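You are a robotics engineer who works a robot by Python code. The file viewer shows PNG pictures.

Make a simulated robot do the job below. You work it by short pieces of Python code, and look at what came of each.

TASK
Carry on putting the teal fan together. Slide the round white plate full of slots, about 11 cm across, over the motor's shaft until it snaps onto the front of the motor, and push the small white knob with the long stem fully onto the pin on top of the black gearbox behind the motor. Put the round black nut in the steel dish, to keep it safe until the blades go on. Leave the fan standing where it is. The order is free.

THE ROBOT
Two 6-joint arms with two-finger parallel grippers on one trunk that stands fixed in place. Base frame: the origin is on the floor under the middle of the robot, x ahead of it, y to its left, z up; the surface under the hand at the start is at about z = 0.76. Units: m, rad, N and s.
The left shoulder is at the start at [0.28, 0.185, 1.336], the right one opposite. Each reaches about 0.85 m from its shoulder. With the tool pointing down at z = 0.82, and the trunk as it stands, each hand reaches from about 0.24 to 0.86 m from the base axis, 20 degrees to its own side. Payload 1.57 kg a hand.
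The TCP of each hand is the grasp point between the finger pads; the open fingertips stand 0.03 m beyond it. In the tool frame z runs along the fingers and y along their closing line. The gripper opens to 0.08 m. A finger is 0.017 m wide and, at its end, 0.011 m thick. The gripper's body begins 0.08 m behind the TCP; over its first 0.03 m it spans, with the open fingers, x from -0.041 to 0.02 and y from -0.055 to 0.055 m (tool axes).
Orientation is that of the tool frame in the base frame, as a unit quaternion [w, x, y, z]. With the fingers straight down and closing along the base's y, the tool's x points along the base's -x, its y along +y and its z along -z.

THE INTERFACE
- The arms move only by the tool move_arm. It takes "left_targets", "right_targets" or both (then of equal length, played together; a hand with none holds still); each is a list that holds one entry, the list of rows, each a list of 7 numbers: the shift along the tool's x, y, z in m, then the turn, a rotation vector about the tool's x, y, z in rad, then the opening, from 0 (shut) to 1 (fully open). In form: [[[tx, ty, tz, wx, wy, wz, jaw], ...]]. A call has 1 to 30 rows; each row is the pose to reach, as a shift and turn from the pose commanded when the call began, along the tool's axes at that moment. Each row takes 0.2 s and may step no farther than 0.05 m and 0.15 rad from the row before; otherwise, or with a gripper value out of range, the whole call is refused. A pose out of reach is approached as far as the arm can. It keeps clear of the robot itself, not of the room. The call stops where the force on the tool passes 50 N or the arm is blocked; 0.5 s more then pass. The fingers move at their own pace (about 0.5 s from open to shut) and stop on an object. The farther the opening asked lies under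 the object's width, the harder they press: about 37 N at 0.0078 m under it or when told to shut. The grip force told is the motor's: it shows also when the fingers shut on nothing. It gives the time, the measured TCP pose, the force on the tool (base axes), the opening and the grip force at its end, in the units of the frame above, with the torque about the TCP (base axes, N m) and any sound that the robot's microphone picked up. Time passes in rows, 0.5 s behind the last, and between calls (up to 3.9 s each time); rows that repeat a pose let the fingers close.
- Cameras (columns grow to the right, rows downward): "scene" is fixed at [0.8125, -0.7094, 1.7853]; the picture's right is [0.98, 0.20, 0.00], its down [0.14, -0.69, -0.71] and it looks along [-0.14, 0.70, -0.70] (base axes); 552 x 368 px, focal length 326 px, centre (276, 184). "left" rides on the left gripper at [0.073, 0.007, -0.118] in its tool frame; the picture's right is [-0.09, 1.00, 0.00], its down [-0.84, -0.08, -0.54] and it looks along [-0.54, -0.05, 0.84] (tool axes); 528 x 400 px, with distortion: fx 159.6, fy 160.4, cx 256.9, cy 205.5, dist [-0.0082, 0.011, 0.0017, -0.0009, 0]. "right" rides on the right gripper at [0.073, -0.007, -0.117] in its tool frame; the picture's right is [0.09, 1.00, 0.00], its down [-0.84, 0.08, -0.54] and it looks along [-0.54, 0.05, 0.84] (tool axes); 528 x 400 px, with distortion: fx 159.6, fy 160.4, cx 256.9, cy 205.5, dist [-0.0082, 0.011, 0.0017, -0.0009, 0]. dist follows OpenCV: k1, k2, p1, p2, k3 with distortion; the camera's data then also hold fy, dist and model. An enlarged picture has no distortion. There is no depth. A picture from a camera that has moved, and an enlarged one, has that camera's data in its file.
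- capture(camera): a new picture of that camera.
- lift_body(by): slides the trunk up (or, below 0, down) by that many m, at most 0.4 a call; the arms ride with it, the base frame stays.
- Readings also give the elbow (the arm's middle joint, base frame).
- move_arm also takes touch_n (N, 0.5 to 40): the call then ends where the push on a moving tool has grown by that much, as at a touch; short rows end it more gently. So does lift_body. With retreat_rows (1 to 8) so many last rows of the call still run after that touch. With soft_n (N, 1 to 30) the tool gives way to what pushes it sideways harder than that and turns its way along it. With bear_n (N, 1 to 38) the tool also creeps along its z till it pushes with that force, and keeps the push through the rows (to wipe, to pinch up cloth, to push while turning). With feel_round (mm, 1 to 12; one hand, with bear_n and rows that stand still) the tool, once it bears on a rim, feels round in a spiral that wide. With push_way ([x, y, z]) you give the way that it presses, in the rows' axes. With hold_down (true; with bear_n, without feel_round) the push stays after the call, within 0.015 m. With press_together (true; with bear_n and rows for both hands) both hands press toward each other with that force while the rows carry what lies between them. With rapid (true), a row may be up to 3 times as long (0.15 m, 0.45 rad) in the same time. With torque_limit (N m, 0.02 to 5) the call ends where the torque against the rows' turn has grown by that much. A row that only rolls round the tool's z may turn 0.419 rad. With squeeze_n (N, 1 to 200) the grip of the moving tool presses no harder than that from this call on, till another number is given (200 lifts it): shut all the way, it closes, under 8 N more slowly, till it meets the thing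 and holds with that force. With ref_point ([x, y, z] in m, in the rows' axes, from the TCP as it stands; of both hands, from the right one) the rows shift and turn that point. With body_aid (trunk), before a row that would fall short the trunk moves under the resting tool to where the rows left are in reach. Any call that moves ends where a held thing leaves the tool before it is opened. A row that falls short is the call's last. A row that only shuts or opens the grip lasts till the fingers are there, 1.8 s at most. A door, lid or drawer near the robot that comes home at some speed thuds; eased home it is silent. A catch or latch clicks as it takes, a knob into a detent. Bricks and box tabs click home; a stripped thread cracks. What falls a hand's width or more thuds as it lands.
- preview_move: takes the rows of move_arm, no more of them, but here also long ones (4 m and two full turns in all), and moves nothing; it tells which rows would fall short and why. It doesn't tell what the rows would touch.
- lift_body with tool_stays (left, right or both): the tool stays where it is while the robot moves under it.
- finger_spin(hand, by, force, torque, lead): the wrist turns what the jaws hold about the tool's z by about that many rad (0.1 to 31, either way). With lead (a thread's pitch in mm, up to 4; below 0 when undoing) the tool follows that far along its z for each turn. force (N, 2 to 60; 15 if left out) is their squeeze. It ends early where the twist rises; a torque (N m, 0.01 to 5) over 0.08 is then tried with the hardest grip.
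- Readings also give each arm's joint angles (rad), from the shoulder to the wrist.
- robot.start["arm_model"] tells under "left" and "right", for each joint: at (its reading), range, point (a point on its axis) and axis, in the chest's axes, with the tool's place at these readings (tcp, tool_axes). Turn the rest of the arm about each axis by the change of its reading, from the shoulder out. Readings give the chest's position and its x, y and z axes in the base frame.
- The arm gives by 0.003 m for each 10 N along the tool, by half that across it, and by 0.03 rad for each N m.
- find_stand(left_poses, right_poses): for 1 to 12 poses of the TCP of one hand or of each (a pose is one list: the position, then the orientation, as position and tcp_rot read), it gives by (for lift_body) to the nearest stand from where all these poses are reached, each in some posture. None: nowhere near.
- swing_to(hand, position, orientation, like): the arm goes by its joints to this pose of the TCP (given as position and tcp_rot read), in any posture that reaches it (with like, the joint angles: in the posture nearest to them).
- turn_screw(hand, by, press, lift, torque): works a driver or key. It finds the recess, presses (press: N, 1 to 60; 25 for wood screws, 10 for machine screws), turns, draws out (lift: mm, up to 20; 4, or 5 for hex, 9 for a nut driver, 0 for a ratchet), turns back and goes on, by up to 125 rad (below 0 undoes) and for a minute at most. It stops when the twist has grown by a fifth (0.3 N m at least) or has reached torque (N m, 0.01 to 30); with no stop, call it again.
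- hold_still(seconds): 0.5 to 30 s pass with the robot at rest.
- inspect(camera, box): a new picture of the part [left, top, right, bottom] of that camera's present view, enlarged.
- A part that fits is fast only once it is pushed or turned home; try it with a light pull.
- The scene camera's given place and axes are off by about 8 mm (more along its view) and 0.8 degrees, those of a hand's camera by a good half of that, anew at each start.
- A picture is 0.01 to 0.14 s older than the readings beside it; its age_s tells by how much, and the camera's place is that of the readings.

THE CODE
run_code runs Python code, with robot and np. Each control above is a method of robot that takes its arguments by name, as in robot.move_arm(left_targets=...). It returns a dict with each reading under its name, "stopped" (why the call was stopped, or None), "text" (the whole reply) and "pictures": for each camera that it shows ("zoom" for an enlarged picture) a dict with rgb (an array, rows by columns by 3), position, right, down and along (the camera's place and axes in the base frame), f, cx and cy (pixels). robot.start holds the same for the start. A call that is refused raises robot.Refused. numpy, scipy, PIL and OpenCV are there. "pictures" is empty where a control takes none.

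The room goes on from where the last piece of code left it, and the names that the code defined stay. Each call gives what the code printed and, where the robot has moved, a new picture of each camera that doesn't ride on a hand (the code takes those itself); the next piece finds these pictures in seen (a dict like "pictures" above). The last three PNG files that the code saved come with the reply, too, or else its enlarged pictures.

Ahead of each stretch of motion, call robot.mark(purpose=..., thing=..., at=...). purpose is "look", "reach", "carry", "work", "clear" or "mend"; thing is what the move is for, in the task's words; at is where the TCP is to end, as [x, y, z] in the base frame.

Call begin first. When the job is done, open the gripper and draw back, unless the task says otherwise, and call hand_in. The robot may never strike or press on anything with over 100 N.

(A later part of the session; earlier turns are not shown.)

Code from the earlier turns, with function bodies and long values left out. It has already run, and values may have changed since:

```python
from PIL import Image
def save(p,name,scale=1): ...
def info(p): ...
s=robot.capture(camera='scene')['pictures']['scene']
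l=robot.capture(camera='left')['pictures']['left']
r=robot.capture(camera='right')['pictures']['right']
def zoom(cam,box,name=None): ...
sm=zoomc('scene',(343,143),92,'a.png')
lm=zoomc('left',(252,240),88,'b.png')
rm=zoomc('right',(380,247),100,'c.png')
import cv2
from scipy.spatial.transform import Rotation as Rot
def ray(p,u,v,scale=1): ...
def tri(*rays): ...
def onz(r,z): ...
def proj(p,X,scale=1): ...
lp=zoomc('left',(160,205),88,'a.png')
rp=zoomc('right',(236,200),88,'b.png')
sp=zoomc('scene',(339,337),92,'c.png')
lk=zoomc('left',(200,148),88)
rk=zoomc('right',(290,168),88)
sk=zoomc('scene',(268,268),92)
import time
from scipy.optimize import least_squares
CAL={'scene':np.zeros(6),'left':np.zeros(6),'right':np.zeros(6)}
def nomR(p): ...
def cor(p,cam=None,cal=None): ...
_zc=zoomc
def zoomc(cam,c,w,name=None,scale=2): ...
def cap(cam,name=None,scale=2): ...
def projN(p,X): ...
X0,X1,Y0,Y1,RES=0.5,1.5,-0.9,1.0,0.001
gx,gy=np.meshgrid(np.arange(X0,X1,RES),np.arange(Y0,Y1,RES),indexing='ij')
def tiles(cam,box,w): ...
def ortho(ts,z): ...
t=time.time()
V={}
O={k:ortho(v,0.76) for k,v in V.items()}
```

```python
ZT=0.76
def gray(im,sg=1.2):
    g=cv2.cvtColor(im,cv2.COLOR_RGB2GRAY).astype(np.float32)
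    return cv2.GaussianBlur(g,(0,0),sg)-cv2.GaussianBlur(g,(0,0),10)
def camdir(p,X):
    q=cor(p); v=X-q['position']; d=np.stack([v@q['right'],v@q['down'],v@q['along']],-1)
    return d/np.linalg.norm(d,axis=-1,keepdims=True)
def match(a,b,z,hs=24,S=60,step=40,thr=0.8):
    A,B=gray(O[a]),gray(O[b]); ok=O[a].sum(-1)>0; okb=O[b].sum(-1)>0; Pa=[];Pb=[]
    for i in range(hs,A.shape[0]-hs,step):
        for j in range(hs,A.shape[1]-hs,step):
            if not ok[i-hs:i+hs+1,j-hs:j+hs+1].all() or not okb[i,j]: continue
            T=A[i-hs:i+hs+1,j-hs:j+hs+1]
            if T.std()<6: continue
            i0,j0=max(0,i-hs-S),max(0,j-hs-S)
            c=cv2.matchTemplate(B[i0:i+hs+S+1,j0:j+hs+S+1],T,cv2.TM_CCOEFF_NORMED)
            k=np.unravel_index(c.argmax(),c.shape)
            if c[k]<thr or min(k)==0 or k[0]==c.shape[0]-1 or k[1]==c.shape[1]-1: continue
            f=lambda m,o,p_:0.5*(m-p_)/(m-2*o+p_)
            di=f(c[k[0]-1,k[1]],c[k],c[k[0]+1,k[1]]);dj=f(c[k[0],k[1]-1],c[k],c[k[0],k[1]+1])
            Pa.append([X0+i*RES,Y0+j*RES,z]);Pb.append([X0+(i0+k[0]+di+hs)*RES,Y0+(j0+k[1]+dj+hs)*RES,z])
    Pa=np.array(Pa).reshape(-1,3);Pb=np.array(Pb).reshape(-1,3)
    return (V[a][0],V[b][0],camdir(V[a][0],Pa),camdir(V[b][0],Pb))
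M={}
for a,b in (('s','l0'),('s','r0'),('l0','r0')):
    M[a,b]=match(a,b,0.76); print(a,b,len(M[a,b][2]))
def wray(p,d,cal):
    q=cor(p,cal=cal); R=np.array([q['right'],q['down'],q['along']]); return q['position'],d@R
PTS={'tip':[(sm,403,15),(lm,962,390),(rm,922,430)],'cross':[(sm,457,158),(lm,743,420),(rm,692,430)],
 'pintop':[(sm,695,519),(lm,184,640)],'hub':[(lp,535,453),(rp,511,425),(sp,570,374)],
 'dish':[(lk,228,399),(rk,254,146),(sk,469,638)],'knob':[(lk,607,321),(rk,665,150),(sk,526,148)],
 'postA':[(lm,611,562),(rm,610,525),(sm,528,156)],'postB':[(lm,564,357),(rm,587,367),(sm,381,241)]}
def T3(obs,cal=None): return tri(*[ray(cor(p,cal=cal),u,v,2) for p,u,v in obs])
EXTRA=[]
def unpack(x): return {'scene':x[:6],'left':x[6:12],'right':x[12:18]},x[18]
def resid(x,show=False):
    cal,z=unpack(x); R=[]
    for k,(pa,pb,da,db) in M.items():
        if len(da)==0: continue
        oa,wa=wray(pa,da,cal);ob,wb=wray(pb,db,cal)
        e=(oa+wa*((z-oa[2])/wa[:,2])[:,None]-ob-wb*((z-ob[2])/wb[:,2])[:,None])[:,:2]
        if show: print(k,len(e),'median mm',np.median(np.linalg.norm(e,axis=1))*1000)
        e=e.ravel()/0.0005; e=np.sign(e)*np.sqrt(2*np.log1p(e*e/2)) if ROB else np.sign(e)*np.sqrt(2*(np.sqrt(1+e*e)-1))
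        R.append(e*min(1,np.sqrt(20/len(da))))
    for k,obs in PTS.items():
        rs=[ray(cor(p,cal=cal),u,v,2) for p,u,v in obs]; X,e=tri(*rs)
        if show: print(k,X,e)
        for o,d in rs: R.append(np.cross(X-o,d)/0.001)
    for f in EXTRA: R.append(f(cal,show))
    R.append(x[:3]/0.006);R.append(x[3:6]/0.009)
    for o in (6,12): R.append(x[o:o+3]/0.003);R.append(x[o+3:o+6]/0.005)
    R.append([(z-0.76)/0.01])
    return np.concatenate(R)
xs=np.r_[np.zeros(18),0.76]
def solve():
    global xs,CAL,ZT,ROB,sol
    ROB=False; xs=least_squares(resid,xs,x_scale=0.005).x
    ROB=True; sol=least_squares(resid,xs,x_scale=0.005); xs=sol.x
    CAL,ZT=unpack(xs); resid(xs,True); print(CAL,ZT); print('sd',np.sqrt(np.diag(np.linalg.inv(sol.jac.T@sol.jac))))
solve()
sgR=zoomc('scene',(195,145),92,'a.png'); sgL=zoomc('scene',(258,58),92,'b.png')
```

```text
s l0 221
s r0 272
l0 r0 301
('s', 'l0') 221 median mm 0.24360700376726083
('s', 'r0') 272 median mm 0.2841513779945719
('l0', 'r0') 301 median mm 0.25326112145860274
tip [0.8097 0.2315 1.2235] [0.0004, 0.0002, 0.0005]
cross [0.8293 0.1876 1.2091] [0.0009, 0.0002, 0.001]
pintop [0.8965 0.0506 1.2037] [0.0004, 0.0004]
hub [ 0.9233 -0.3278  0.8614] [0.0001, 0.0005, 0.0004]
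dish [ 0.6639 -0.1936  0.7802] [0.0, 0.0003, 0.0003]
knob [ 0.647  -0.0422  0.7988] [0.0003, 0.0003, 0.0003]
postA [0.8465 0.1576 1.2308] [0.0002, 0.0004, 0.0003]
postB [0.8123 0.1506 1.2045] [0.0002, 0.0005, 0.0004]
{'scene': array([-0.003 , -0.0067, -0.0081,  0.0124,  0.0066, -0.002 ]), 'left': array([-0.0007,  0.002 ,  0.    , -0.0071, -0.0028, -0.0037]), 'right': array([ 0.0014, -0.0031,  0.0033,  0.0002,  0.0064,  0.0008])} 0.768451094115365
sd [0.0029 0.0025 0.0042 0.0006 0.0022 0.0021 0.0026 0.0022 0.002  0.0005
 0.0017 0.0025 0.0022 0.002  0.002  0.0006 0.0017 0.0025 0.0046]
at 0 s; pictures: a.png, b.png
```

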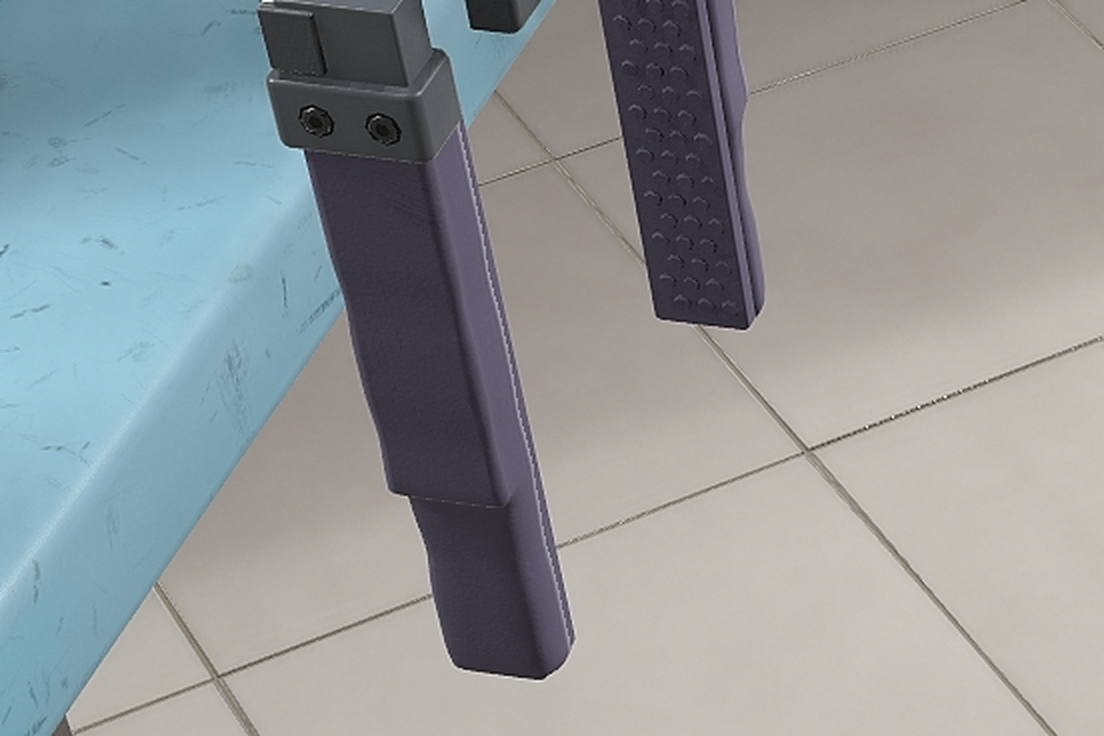

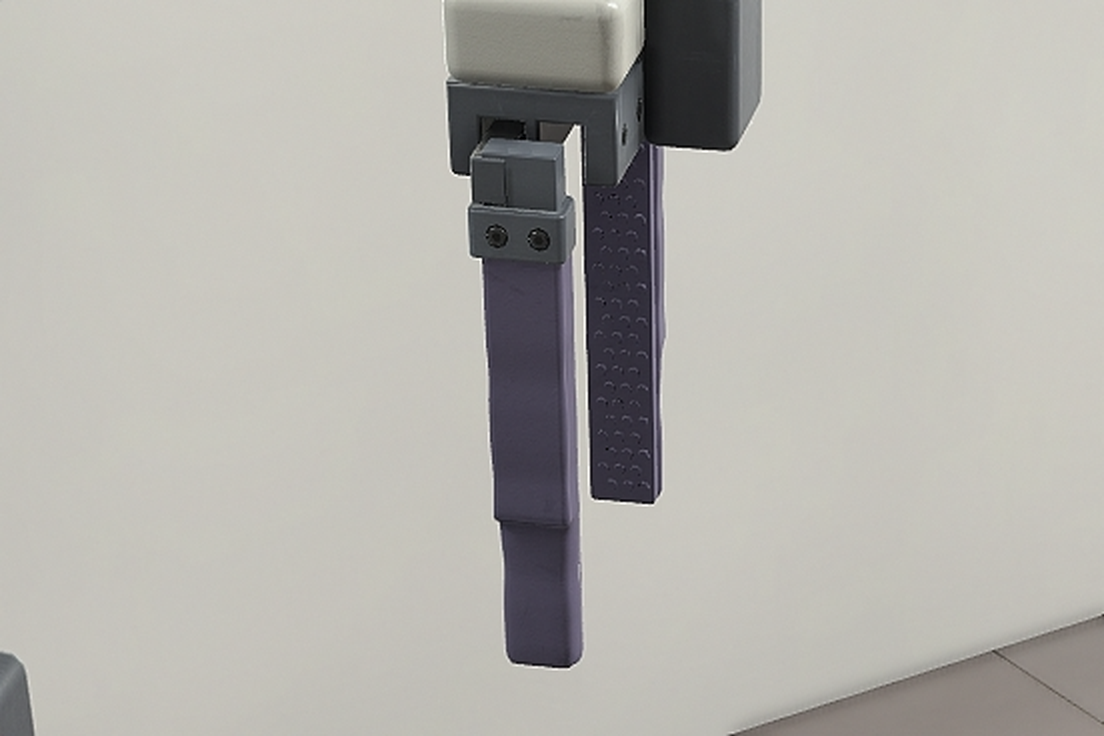

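```python
fl1=zoomc('left',(207,190),66); fl2=zoomc('left',(303,182),66)
fr1=zoomc('right',(206,190),66); fr2=zoomc('right',(301,197),66)
def q2R(q): return Rot.from_quat([q[1],q[2],q[3],q[0]]).as_matrix()
def R2q(R): q=Rot.from_matrix(R).as_quat(); return [float(q[3]),float(q[0]),float(q[1]),float(q[2])]
def pose(res,h): return np.array(res[h+'_position'],float),q2R(res[h+'_tcp_rot'])
def draw(p,pts,name=None,scale=2,col=(255,0,0),rad=2,im=None):
    if im is None: im=np.array(Image.fromarray(p['rgb'].astype(np.uint8)).resize((p['rgb'].shape[1]*scale,p['rgb'].shape[0]*scale),Image.LANCZOS))
    q=cor(p)
    for X in pts:
        u,v=proj(q,X,scale)
        if abs(u)<1e4 and abs(v)<1e4: cv2.circle(im,(int(round(u*16)),int(round(v*16))),rad*16,col,-1,cv2.LINE_AA,4)
    if name: Image.fromarray(im).save(name)
    return im
def tips(res,h):
    P,R=pose(res,h); w=res[h+'_width']/2
    return [P+R@np.array([x,y,0.03]) for x in(-.0085,.0085) for y in(-w,w)]
st=robot.start
Image.fromarray(np.hstack([draw(p,tips(st,'left'))[200:600,250:800] for p in (fl1,fl2)])).save('a.png')
Image.fromarray(np.hstack([draw(p,tips(st,'right'))[200:600,250:800] for p in (fr1,fr2)])).save('b.png')
Image.fromarray(np.hstack([draw(sgR,tips(st,'right'))[200:736,300:850],draw(sgL,tips(st,'left'))[200:736,300:850]])).save('c.png')
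for p,h in ((sgR,'right'),(sgL,'left'),(fl1,'left'),(fl2,'left'),(fr1,'right'),(fr2,'right')): print([proj(cor(p),X,2).round(1).tolist() for X in tips(st,h)])
```

```text
[[590.3, 668.7], [761.2, 361.4], [486.8, 654.2], [665.9, 349.1]]
[[599.9, 670.3], [669.3, 526.1], [531.3, 663.6], [604.4, 520.1]]
[[746.5, 481.1], [1953.9, 385.0], [688.7, 246.5], [1965.8, 138.6]]
[[-784.7, 608.3], [418.2, 512.5], [-842.4, 374.6], [430.0, 267.0]]
[[635.7, 487.7], [1874.0, 588.1], [621.1, 240.8], [1931.4, 354.2]]
[[-881.5, 376.5], [352.3, 476.5], [-896.0, 130.4], [409.4, 243.5]]
at 0 s; pictures: a.png, b.png, c.png
```

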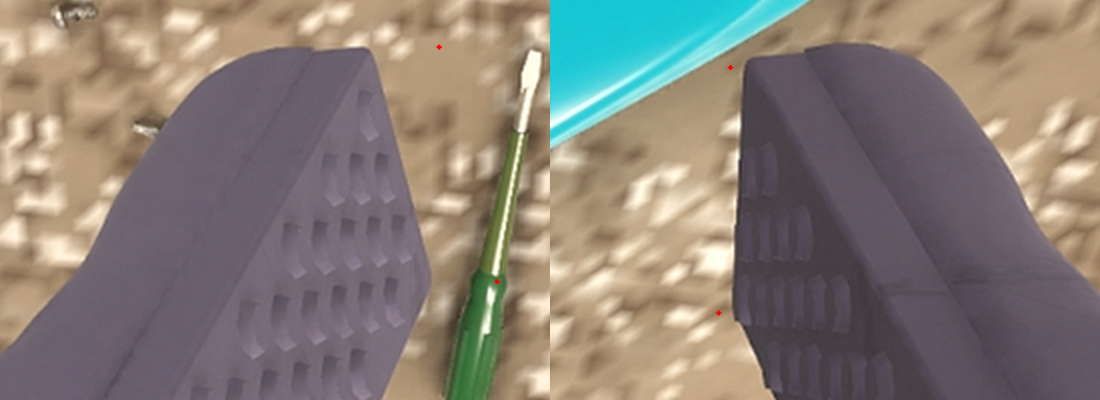

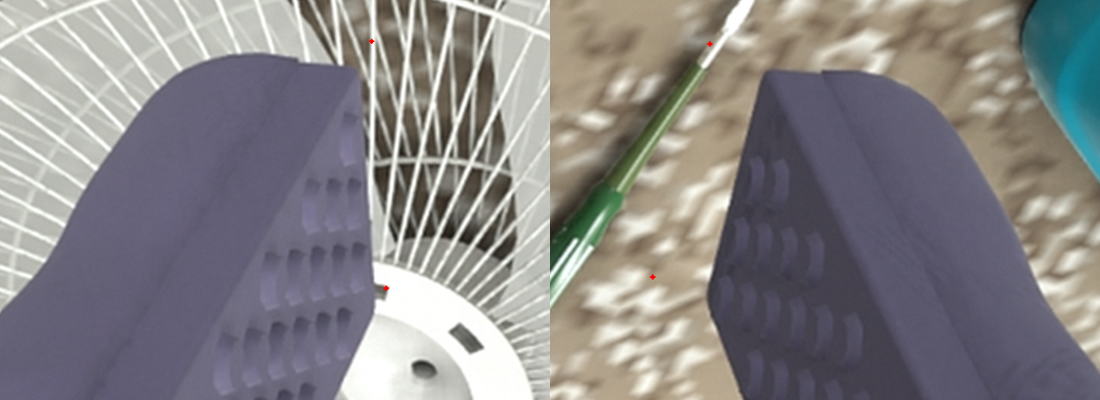

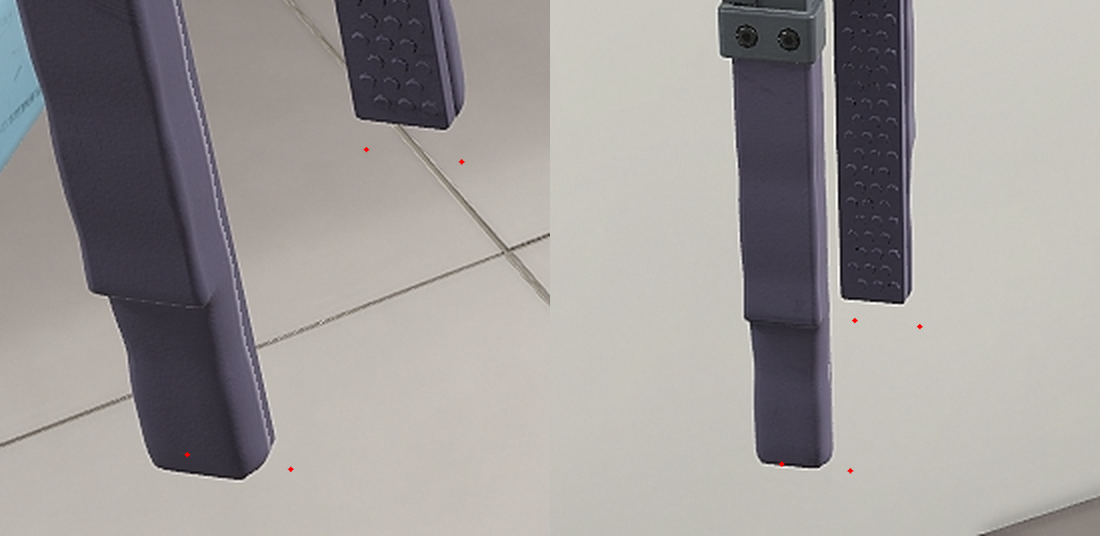

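```python
FO=[(fl1,st,'left',1,-1,619,247),(fl1,st,'left',-1,-1,682,483),(fl2,st,'left',1,1,445,257),(fl2,st,'left',-1,1,433,503),
(fr1,st,'right',1,-1,610,267),(fr1,st,'right',-1,-1,625,510),(fr2,st,'right',1,1,464,270),(fr2,st,'right',-1,1,407,498),
(sgR,st,'right',1,1,657,318),(sgR,st,'right',-1,1,748,329),(sgL,st,'left',1,1,592,498),(sgL,st,'left',-1,1,655,503)]
FP=[0.002,0.0]
def unpack(x):
    FP[:]=x[19:21]
    return {'scene':x[:6],'left':x[6:12],'right':x[12:18]},x[18]
def fing(cal,show):
    R=[]
    for p,res,h,sx,sy,u,v in FO:
        P,Rm=pose(res,h); X=P+Rm@np.array([sx*0.0084,sy*(res[h+'_width']/2+FP[0]),0.03+FP[1]])
        o,d=ray(cor(p,cal=cal),u,v,2); R.append(np.cross(X-o,d)/(0.0007 if p['cam']=='scene' else 0.0004))
    if show: print('fing',np.linalg.norm(R,axis=1),FP)
    return np.r_[np.ravel(R),(FP[0]-0.0015)/0.001,FP[1]/0.0007]
EXTRA[:]=[fing]; xs=np.r_[xs[:19],0.002,0]
solve()
a1=zoomc('left',(168,205),50,'a.png'); a2=zoomc('right',(236,200),44,'b.png'); save(sp,'c.png',2)
```

```text
('s', 'l0') 221 median mm 0.2567721349321268
('s', 'r0') 272 median mm 0.29082491569123453
('l0', 'r0') 301 median mm 0.24858076098956405
tip [0.8144 0.2324 1.2176] [0.0004, 0.0002, 0.0006]
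cross [0.8339 0.1881 1.2031] [0.0009, 0.0002, 0.001]
pintop [0.9011 0.05   1.1977] [0.0004, 0.0004]
hub [ 0.9266 -0.331   0.8533] [0.0001, 0.0004, 0.0003]
dish [ 0.666  -0.195   0.7715] [0.0001, 0.0003, 0.0003]
knob [ 0.6496 -0.0426  0.7903] [0.0003, 0.0003, 0.0003]
postA [0.8511 0.1579 1.2249] [0.0003, 0.0004, 0.0003]
postB [0.8167 0.151  1.1985] [0.0003, 0.0006, 0.0004]
fing [0.3417 0.5078 0.4427 0.5344 0.8198 0.3176 0.7401 0.4145 0.5037 0.9363
 0.4543 0.711 ] [np.float64(0.001177779458052706), np.float64(-0.000498490186480798)]
{'scene': array([-0.0026, -0.0016, -0.0104,  0.0122,  0.009 ,  0.0007]), 'left': array([ 0.0012,  0.0019,  0.0049, -0.0071, -0.0052, -0.0007]), 'right': array([ 0.0003, -0.0046,  0.0068,  0.0002,  0.0041,  0.0038])} 0.7596928257727176
sd [0.0008 0.0007 0.001  0.0005 0.0008 0.0008 0.0002 0.0004 0.0008 0.0005
 0.0008 0.0007 0.0002 0.0004 0.0008 0.0005 0.0008 0.0007 0.001  0.0002
 0.0007]
at 0 s; pictures: a.png, b.png, c.png
```

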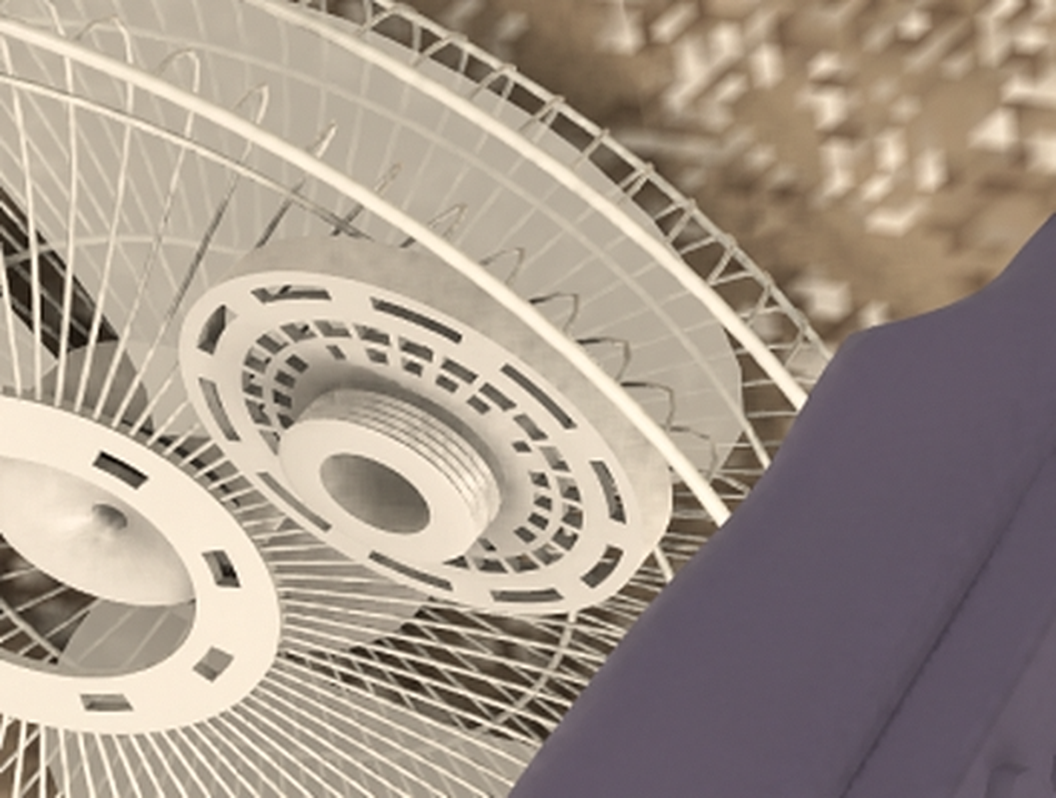

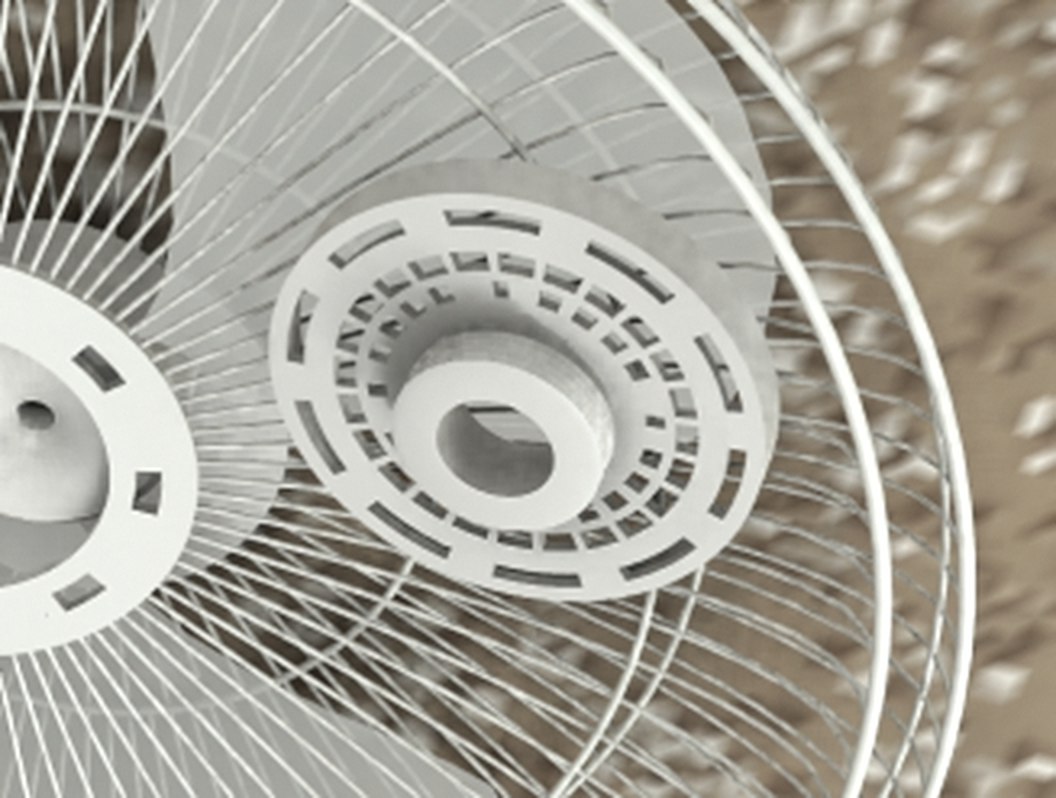

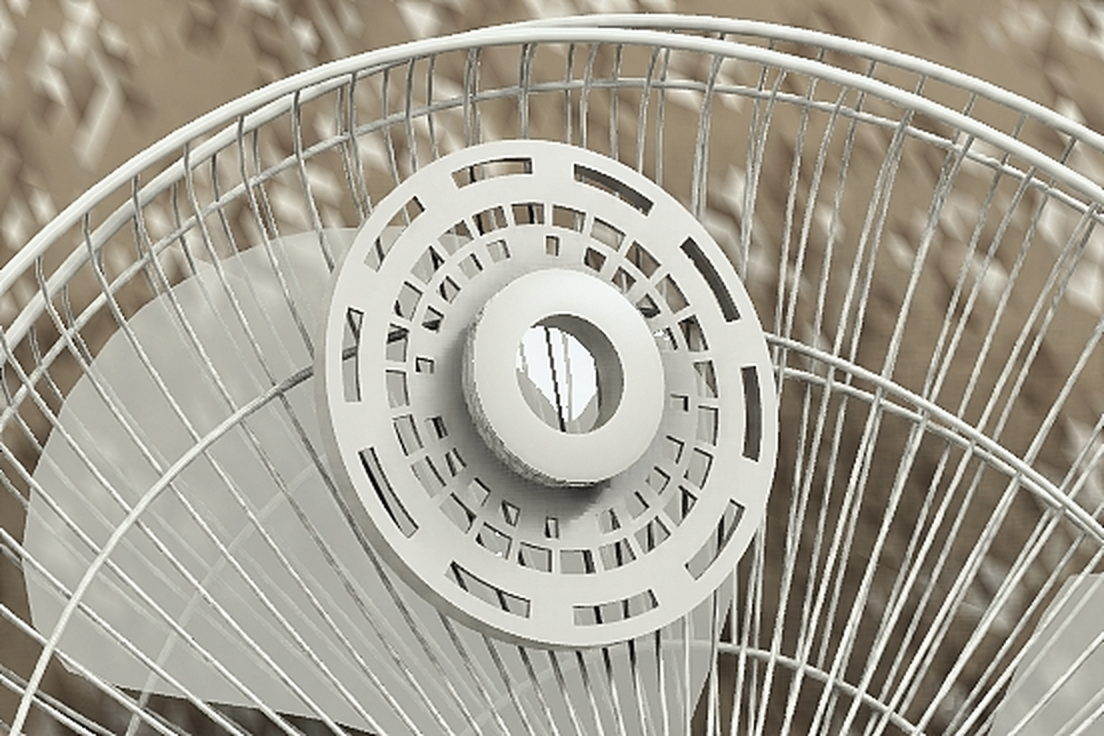

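```python
def unit(v): v=np.array(v,float); return v/np.linalg.norm(v)
def circ(C,n,r,N=72):
    n=unit(n); a=unit(np.cross(n,[0.3,0.1,1] if abs(n[2])<0.8 else [1,0,0]));b=np.cross(n,a)
    t=np.linspace(0,2*np.pi,N,endpoint=False)[:,None]; return C+r*(np.cos(t)*a+np.sin(t)*b)
def cres(p,uv,C,n,r):
    o,d=ray(cor(p),*uv,2); X=o+d*((C-o)@n)/(d@n); return np.linalg.norm(X-C)-r
PO={'rim':[(sp,[(520,140),(328,360),(778,430),(585,645),(380,205),(690,213),(735,560),(400,555)]),
 (a2,[(465,193),(270,355),(565,601),(766,440),(320,237),(690,288),(715,558),(350,512)]),
 (a1,[(290,270),(179,350),(530,614),(644,535),(500,345)])],
 'hole':[(sp,[(562,314),(515,367),(578,434),(624,380)]),(a2,[(436,440),(485,401),(555,458),(505,497)]),(a1,[(320,472),(347,453),(430,513),(403,533)])],
 'hub':[(sp,[(555,268),(473,360),(583,482),(665,388)]),(a2,[(393,430),(475,361),(600,465),(515,531)]),(a1,[(279,452),(325,419),(472,532),(425,564)])],
 'skirt':[(a2,[(480,158),(779,410),(700,248)]),(a1,[(320,234),(672,500)]),(sp,[(314,375)])]}
def pres(x):
    C=x[:3];n=unit([x[3],x[4],1]);R,rh,ri,hh,dd=x[5:]
    G={'rim':(C,R),'hole':(C+hh*n,ri),'hub':(C+hh*n,rh),'skirt':(C-dd*n,R)}
    return [cres(p,uv,G[k][0],n,G[k][1]) for k in PO for p,L in PO[k] for uv in L]
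f=least_squares(pres,[0.92,-0.33,0.835,0.2,-0.2,0.055,0.023,0.013,0.017,0.018],x_scale=0.01)
PC=f.x[:3];PN=unit([f.x[3],f.x[4],1]);PR,HR,IR,HH,SD=f.x[5:]
print(PC,PN,f.x[5:],np.std(f.fun))
def platepts(C,n): return np.vstack([circ(C,n,PR),circ(C+HH*n,n,HR,36),circ(C+HH*n,n,IR,24),circ(C-SD*n,n,PR)])
draw(a2,platepts(PC,PN),'a.png')
def onplane(p,uv,C,n):
    o,d=ray(cor(p),*uv,2); return o+d*((C-o)@n)/(d@n)
HOLES=[onplane(sp,uv,PC,PN)-PC for uv in [(552,245),(425,365),(552,527),(680,403)]]
print([(h,np.linalg.norm(h)) for h in HOLES])
# motor
tip=T3(PTS['tip'])[0]; sb=T3([(lm,627,435),(rm,565,428)]); print(tip,sb)
print('axis',unit(tip-T3(PTS['cross'])[0]),unit(tip-sb[0]))
def lineplane(p,uv1,uv2):
    o,d1=ray(cor(p),*uv1,2);_,d2=ray(cor(p),*uv2,2); return o,unit(np.cross(d1,d2))
pl=[lineplane(sm,(405,25),(469,192)),lineplane(lm,(630,434),(955,391)),lineplane(rm,(575,428),(915,430))]
AX=np.linalg.svd(np.array([n for o,n in pl]))[2][-1]; AX*=np.sign(AX[1]); print('AX',AX,[n@AX for o,n in pl],np.degrees(np.arcsin(AX[2])))
pA=T3(PTS['postA'])[0]
posts=[onplane(lm,uv,pA,AX) for uv in [(611,562),(564,357),(662,318),(704,505)]]; print(posts,np.mean(posts,0),unit(tip-np.mean(posts,0)),np.linalg.norm(tip-np.mean(posts,0)))
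print('pin',T3(PTS['pintop']),T3([(sm,683,538),(lm,195,603)]))
sn=zoomc('scene',(335,277),60,'b.png'); rn=zoomc('right',(280,194),44,'c.png')
```

```text
[ 0.9243 -0.3282  0.8387] [ 0.1443 -0.1837  0.9723] [0.055  0.0229 0.013  0.0149 0.0128] 0.00029790596308519753
[(array([-0.0026,  0.0301,  0.0061]), np.float64(0.0307842465840976)), (array([-0.0307, -0.0033,  0.0039]), np.float64(0.03108011378065631)), (array([ 0.0022, -0.0305, -0.0061]), np.float64(0.03118726027550318)), (array([ 0.0305,  0.0027, -0.004 ]), np.float64(0.03091229555947023))]
[0.8144 0.2324 1.2176] (array([0.844 , 0.1621, 1.1957]), [0.0, 0.0])
axis [-0.3859  0.8766  0.2875] [-0.3728  0.8859  0.2761]
AX [-0.3857  0.8756  0.2907] [np.float64(-0.00012570284339366052), np.float64(-0.0015201002694005279), np.float64(0.0014052626432887571)] 16.899689330660102
[array([0.8507, 0.1577, 1.2251]), array([0.8158, 0.1509, 1.1992]), array([0.8371, 0.1712, 1.1663]), array([0.8715, 0.1777, 1.1926])] [0.8438 0.1644 1.1958] [-0.3799  0.8808  0.2824] 0.0772730211560871
pin (array([0.9011, 0.05  , 1.1977]), [0.0004, 0.0004]) (array([0.8991, 0.0519, 1.1892]), [0.0003, 0.0003])
at 0 s; pictures: a.png, b.png, c.png
```

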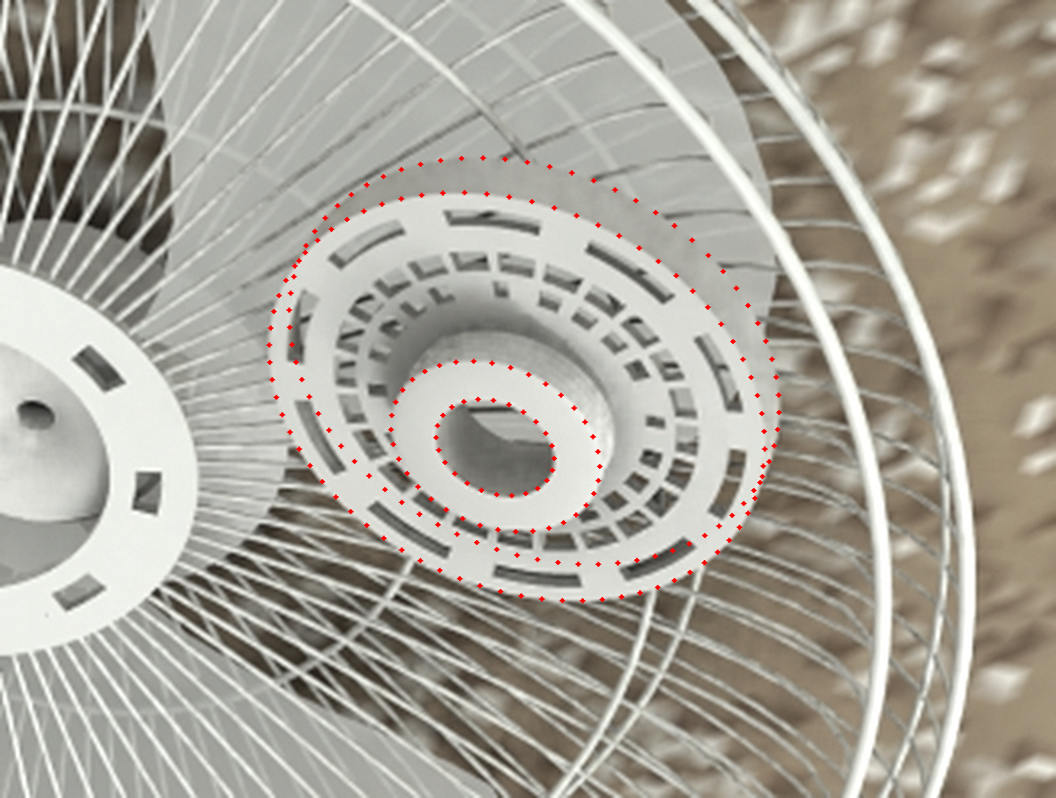

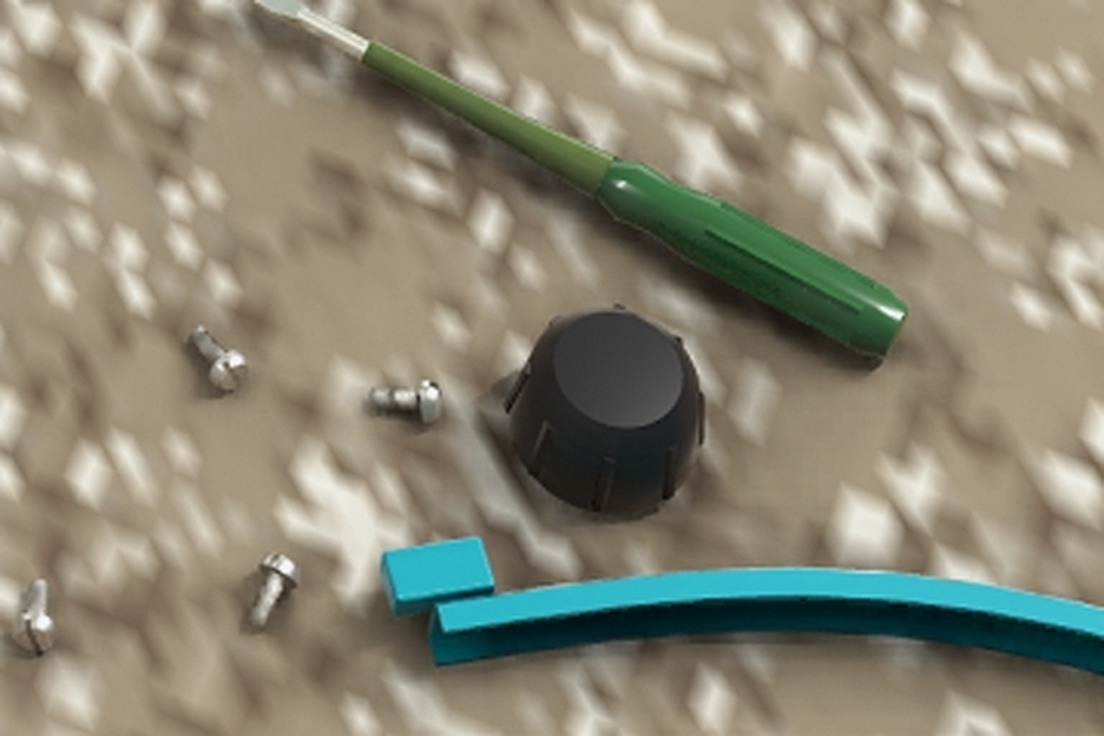

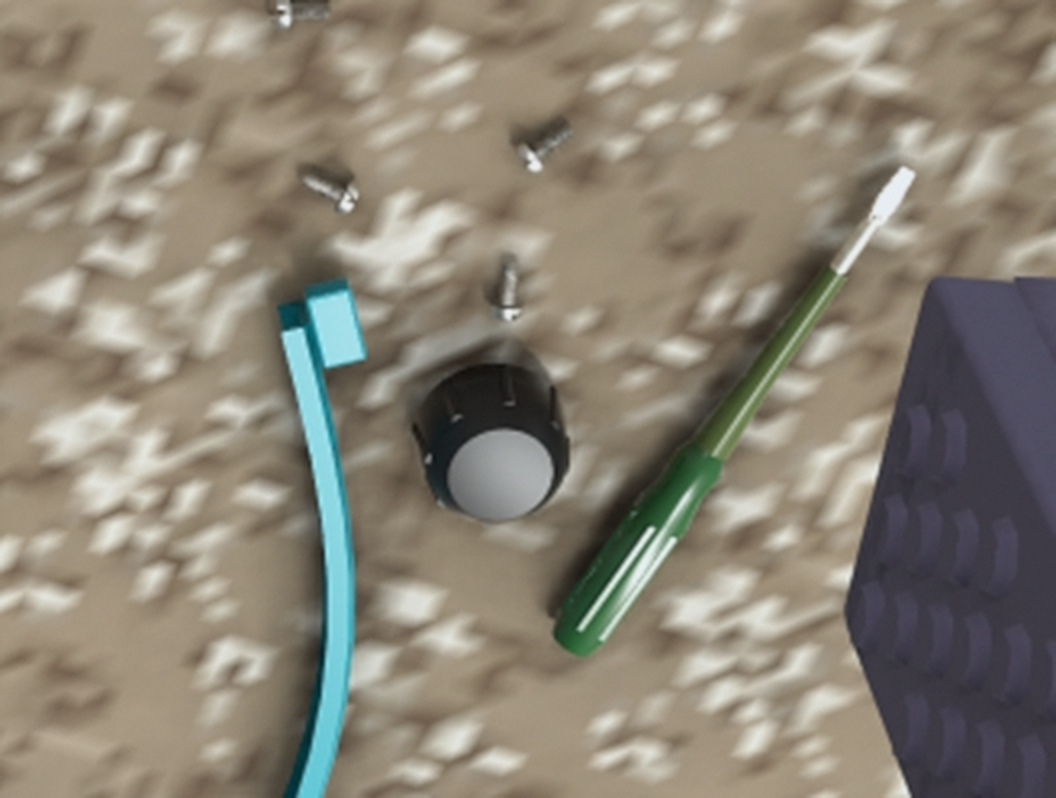

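```python
Z=np.array([0,0,1.])
def oz(p,uv,z): return onplane(p,uv,np.array([0,0,z]),Z)
NUT,e=T3([(sn,618,373),(rn,500,474)]); print('nut top',NUT,e)
print('top dia',np.linalg.norm(oz(sn,(554,373),NUT[2])-oz(sn,(683,373),NUT[2])),'base dia',np.linalg.norm(oz(sn,(510,425),.761)-oz(sn,(700,440),.761)),oz(sn,(612,517),.76))
print('ring near',oz(rn,(350,470),.775),oz(sn,(650,575),.775),'lug',T3([(sn,480,538),(rn,367,358)]))
print('driver near',oz(rn,(610,540),.766),oz(rn,(675,455),.766),oz(rn,(555,630),.766),'screw',oz(rn,(508,315),.763))
kz=zoomc('scene',(266,251),40,'a.png')
KN=T3(PTS['knob'])[0]; print('knob',KN,'head dia',np.linalg.norm(oz(sk,(498,152),.788)-oz(sk,(554,152),.788)),'stem dia',np.linalg.norm(oz(sk,(511,195),.77)-oz(sk,(543,195),.77)),oz(sk,(527,218),.76))
DISH=T3(PTS['dish'])[0]
for z in (0.79,0.80,0.81,0.82): print(z,[round(np.linalg.norm((oz(sk,uv,z)-DISH)[:2]),4) for uv in [(470,349),(198,600),(737,600)]])
pz=zoomc('scene',(354,157),40,'b.png'); pzl=zoomc('left',(226,255),30,'c.png')
# guard rim
GO=[(sp,[(0,275),(200,135),(400,55),(600,35),(850,85),(1100,220)]),(rp,[(60,38),(300,68),(500,155),(640,300),(707,480),(680,650),(590,785)]),(lp,[(20,130),(250,160),(450,240),(620,360),(730,465)])]
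def gres(x): return [cres(p,uv,x[:3],unit([x[3],x[4],1]),x[5]) for p,L in GO for uv in L]
f=least_squares(gres,[0.97,-0.47,0.87,0.1,-0.1,0.22],x_scale=0.01); GC=f.x[:3];GN=unit([f.x[3],f.x[4],1]);GR=f.x[5]; print('guard',GC,GN,GR,np.std(f.fun))
print(circ(GC,GN,GR,16))
```

```text
nut top [ 0.9193 -0.0997  0.7809] [0.0004, 0.0004]
top dia 0.024236848562735894 base dia 0.035811075055044626 [ 0.9217 -0.1178  0.76  ]
ring near [ 0.9249 -0.133   0.775 ] [ 0.9276 -0.1369  0.775 ] lug (array([ 0.8969, -0.1331,  0.7715]), [0.0004, 0.0004])
driver near [ 0.9434 -0.067   0.766 ] [ 0.9191 -0.056   0.766 ] [ 0.9696 -0.0757  0.766 ] screw [ 0.8877 -0.1006  0.763 ]
knob [ 0.6496 -0.0426  0.7903] head dia 0.01731033447555714 stem dia 0.009973979905269348 [ 0.6508 -0.048   0.76  ]
0.79 [np.float64(0.0819), np.float64(0.0758), np.float64(0.0755)]
0.8 [np.float64(0.0757), np.float64(0.0747), np.float64(0.0753)]
0.81 [np.float64(0.0695), np.float64(0.074), np.float64(0.0754)]
0.82 [np.float64(0.0633), np.float64(0.0737), np.float64(0.0759)]
guard [ 0.9776 -0.4696  0.8891] [0.0377 0.151  0.9878] 0.22522041779090976 0.0037530088181950885
[[ 0.9776 -0.2469  0.8551]
 [ 0.8914 -0.2634  0.8609]
 [ 0.8184 -0.3112  0.871 ]
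 [ 0.7696 -0.3832  0.8839]
 [ 0.7525 -0.4683  0.8975]
 [ 0.7696 -0.5536  0.9099]
 [ 0.8184 -0.6261  0.9191]
 [ 0.8914 -0.6748  0.9238]
 [ 0.9776 -0.6922  0.9232]
 [ 1.0637 -0.6758  0.9174]
 [ 1.1367 -0.6279  0.9072]
 [ 1.1855 -0.556   0.8944]
 [ 1.2026 -0.4709  0.8807]
 [ 1.1855 -0.3856  0.8683]
 [ 1.1367 -0.3131  0.8591]
 [ 1.0637 -0.2644  0.8545]]
at 0 s; pictures: a.png, b.png, c.png
```

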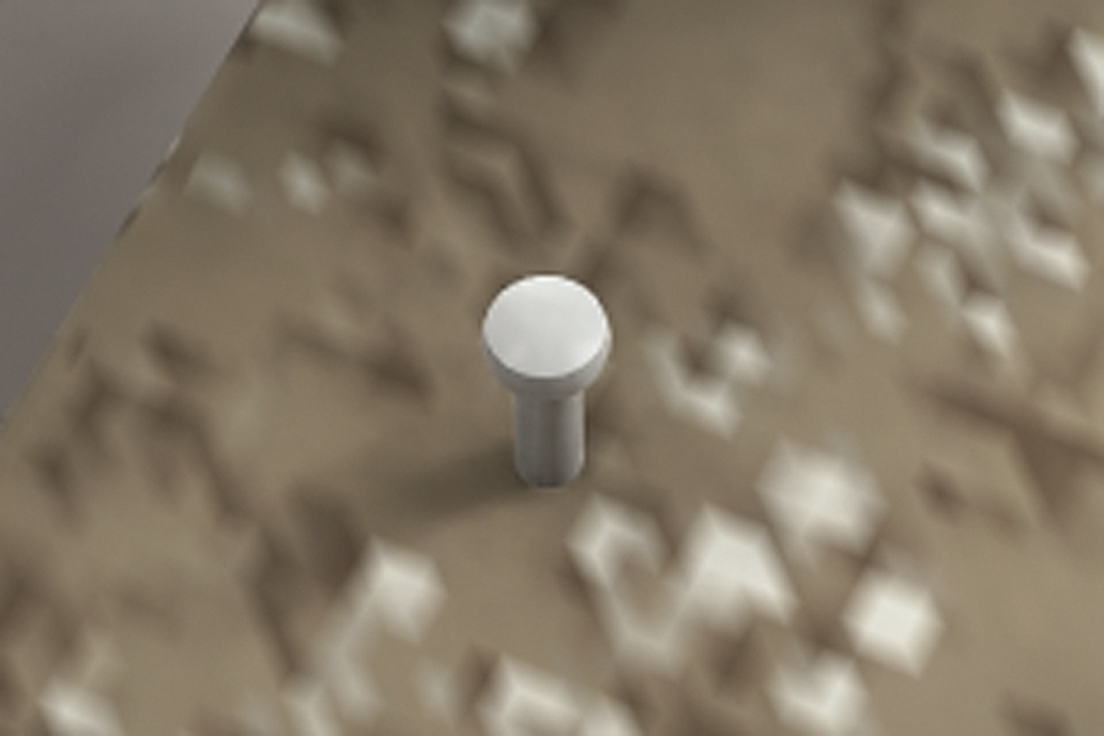

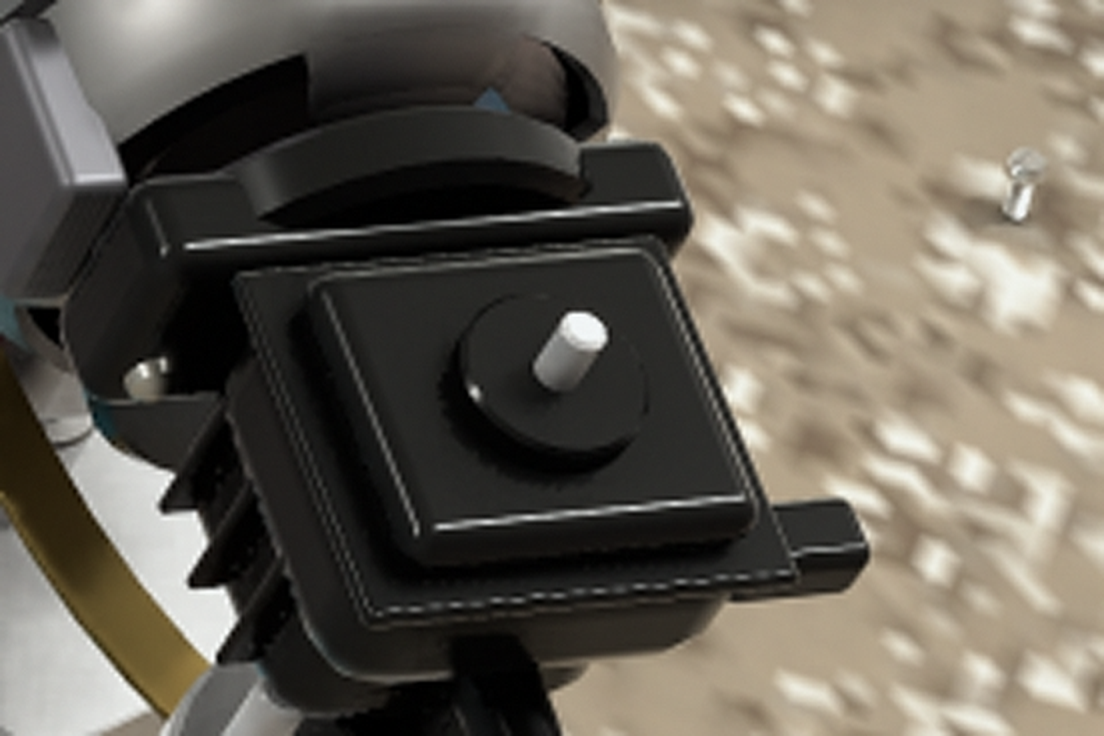

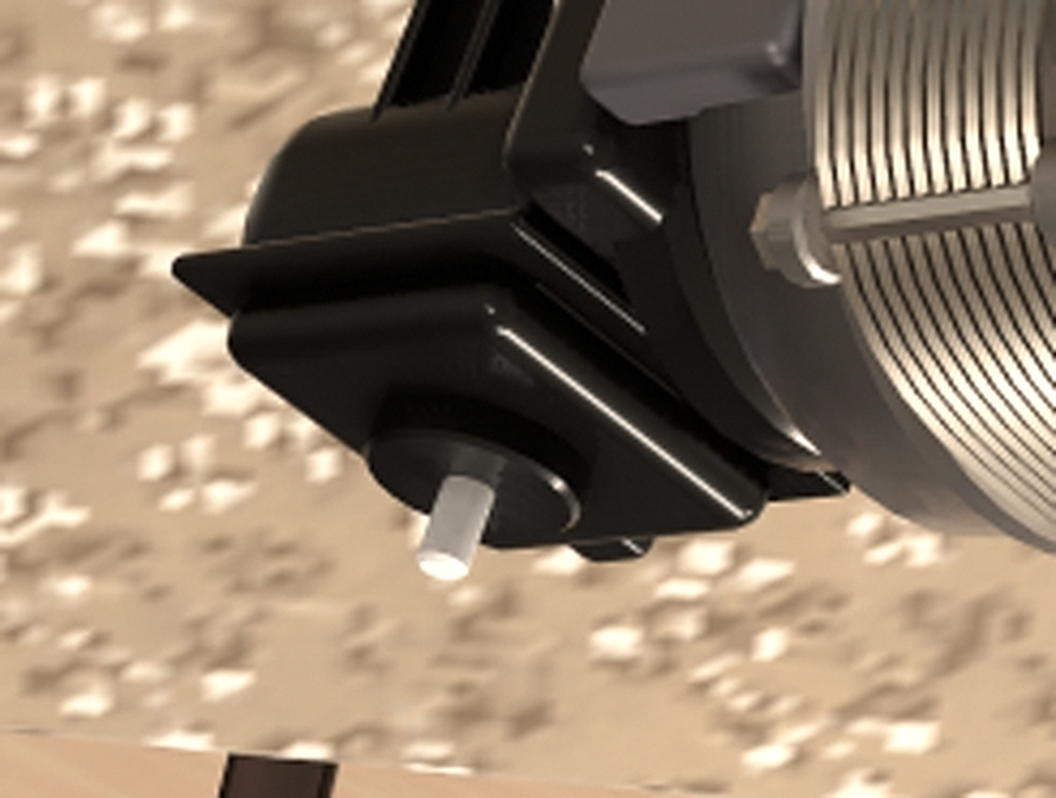

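```python
AM=robot.start['arm_model']
def fk(h,q,cz,pts=False):
    m=AM[h]; R=np.eye(3); t=np.zeros(3); J=[]
    for i in range(7):
        a=np.array(m['axis'][i]);p=np.array(m['point'][i]); J.append(R@p+t)
        if i==2: continue
        Ri=Rot.from_rotvec(unit(a)*(q[i]-m['at'][i])).as_matrix()
        t=t+R@(p-Ri@p); R=R@Ri
    c=np.array([0.279,0,cz])
    out=(R@np.array(m['tcp'])+t+c,R@np.array(m['tool_axes']).T)
    return out+(np.array(J)+c,) if pts else out
IDX=[0,1,3,4,5,6]
def ik(h,P,R,cz,q0):
    rg=np.array(AM[h]['range'])[IDX]
    def full(x): q=np.zeros(7);q[IDX]=x;return q
    def f(x):
        p,r=fk(h,full(x),cz); return np.r_[p-P,0.3*Rot.from_matrix(r@R.T).as_rotvec()]
    s_=least_squares(f,np.clip(np.array(q0)[IDX],rg[:,0]+1e-3,rg[:,1]-1e-3),bounds=(rg[:,0],rg[:,1]))
    return full(s_.x),float(np.linalg.norm(s_.fun))
def frame(z,y):
    z=unit(z); y=unit(np.array(y)-z*(np.array(y)@z)); return np.array([np.cross(y,z),y,z]).T
def tilted(n,az,th):
    # tool leaning th deg off -n, heading toward azimuth az; closing line square to n
    f=np.array([np.cos(np.radians(az)),np.sin(np.radians(az)),0]); f=unit(f-n*(f@n))
    return frame(-n*np.cos(np.radians(th))+f*np.sin(np.radians(th)),np.cross(n,f))
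AX=unit(AX+unit(tip-np.mean(posts,0))); L=unit(np.cross(AX,Z)); U=np.cross(L,AX); MC=np.mean(posts,0)
MF=np.array([AX,L,U]); mf=lambda X:(MF@(X-MC)*1000).round(1)
print(AX,L,U)
print('posts',[mf(p) for p in posts],'tip',mf(tip))
PT,e=T3([(pz,584,331),(pzl,442,565)]);PB,e2=T3([(pz,556,371),(pzl,470,490)]);print('pin',PT,e,mf(PT),mf(PB),e2)
print('flange rear-left',mf(T3([(pz,368,622),(pzl,172,268)])[0]),'front-left',mf(T3([(pz,235,275),(pzl,515,208)])[0]))
fz=T3([(pz,368,622),(pzl,172,268)])[0]
print('flange rear-right',mf(onplane(pz,(797,580),fz,U)))
for lat in(0,0.004,0.008): print('rear post end',mf(onplane(sm,(681,724),MC+lat*L,L)),'root',mf(onplane(sm,(657,668),MC+lat*L,L)))
qR=st['right_joint angles'];qL=st['left_joint angles']
for cz in (1.337,1.25,1.2):
    print('cz',cz)
    R=tilted(Z,0,35); print(' nut',ik('right',NUT-[0,0,.012]-R[:,2]*.025,R,cz,qR))
    R=tilted(Z,0,35); print(' dish',ik('right',DISH+[0,0,.012]-R[:,2]*.025,R,cz,qR))
    R=tilted(Z,20,35); print(' knob',ik('right',KN-R[:,2]*.025,R,cz,qR))
    R=tilted(U,20,35); print(' pin',ik('right',PT+U*.04-R[:,2]*.025,R,cz,qR))
    R=tilted(PN,-15,62); print(' plate',ik('right',PC+PN*.01-R[:,2]*.025,R,cz,qR))
    R=frame(-AX,U+L); print(' preins',ik('left',tip+AX*.055,R,cz,qL),R[:,0]); print(' ins',ik('left',MC+AX*.035,R,cz,qL))
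zoomc('scene',(180,85),130,'a.png'); zoomc('scene',(346,165),60,'b.png'); gl=zoomc('scene',(252,20),92,'c.png')
```

```text
[-0.3828  0.8782  0.2866] [ 0.9167  0.3996 -0.    ] [ 0.1145 -0.2627  0.9581]
posts [array([-0.1,  3.7, 30.6]), array([ -0.1, -31. ,   3.6]), array([  0.1,  -3.4, -30.8]), array([ 0.1, 30.7, -3.4])] tip [77.3  0.3 -0.3]
pin [0.9014 0.0499 1.1978] [0.0003, 0.0003] [-122.     7.1   38.6] [-121.9    6.2   31.3] [0.0004, 0.0004]
flange rear-left [-143.9  -19.9   22.9] front-left [-99.4 -20.7  22.6]
flange rear-right [-146.8   26.9   22.9]
rear post end [-159.3   -0.     4.5] root [-141.9   -0.     3.1]
rear post end [-154.8    4.    -3.9] root [-137.2    4.    -5.2]
rear post end [-150.3    8.   -12.2] root [-132.5    8.   -13.6]
cz 1.337
 nut (array([-0.1704,  2.0029,  0.    ,  0.4091,  2.4791, -0.159 , -2.3451]), 1.44950287906499e-12)
 dish (array([ 0.0408,  1.6654,  0.    ,  1.8734, -0.0277, -1.0076, -0.0185]), 3.3632918926334154e-11)
 knob (array([-0.377 ,  1.6378,  0.    ,  1.8721,  0.0192, -0.979 ,  0.0123]), 1.872567402115536e-08)
 pin (array([-0.2302,  0.7862,  0.    ,  1.2878,  0.5991,  0.5648, -0.4595]), 1.1909900883274956e-09)
 plate (array([ 0.251 ,  1.7056,  0.    ,  1.0346, -0.1684, -0.5041,  0.2665]), 1.0631673928081546e-12)
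 preins (array([ 0.5878,  1.0488,  0.    ,  1.2156,  1.1863,  1.5395, -3.002 ]), 0.032926433426442754) [ 0.5672  0.4683 -0.6775]
 ins (array([ 0.4197,  1.0303,  0.    ,  1.4373, -1.7619, -1.3503, -0.0915]), 1.7631651134345752e-11)
cz 1.25
 nut (array([-0.1702,  1.5899,  0.    ,  1.0287,  0.8794, -0.1265, -0.7355]), 1.595591848327455e-12)
 dish (array([ 0.0408,  1.4063,  0.    ,  2.1544, -0.0274, -1.0295, -0.0192]), 5.734951804127635e-10)
 knob (array([-0.3769,  1.3766,  0.    ,  2.1466,  0.019 , -0.9922,  0.0126]), 2.5961907027571785e-14)
 pin (array([-0.2302,  0.7036,  0.    ,  1.1354,  0.4489,  0.7692, -0.2696]), 3.5662235677485185e-08)
 plate (array([ 0.251 ,  1.4243,  0.    ,  1.3525, -0.1581, -0.5402,  0.2546]), 2.7815316692044042e-09)
 preins (array([ 0.5986,  0.8345,  0.    ,  1.3694,  1.2193,  1.5475, -3.002 ]), 0.00514167870251345) [ 0.5672  0.4683 -0.6775]
 ins (array([ 0.4165,  0.8647,  0.    ,  1.399 ,  1.3186,  1.396 , -3.002 ]), 0.012402411899564945)
cz 1.2
 nut (array([-0.1702,  1.4327,  0.    ,  1.1964,  0.8187, -0.1334, -0.6743]), 1.8485067285992674e-09)
 dish (array([ 0.0408,  1.247 ,  0.    ,  2.2882, -0.0278, -1.0041, -0.0184]), 7.587627549281194e-10)
 knob (array([-0.3769,  1.2163,  0.    ,  2.2761,  0.0194, -0.9614,  0.0119]), 2.3878550266540497e-14)
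 pin (array([-0.2302,  0.69  ,  0.    ,  0.9892,  0.3907,  0.9152, -0.1824]), 3.872514497257936e-10)
 plate (array([ 0.251 ,  1.2806,  0.    ,  1.4758, -0.1636, -0.5201,  0.261 ]), 1.3393138867456403e-10)
 preins (array([ 0.6006,  0.7522,  0.    ,  1.3538,  1.2254,  1.5798, -2.9208]), 1.5084838746955095e-08) [ 0.5672  0.4683 -0.6775]
 ins (array([ 0.42  ,  0.7643,  0.    ,  1.4349,  1.3284,  1.4084, -2.9661]), 2.13599082913521e-08)
at 0 s; pictures: a.png, b.png, c.png
```

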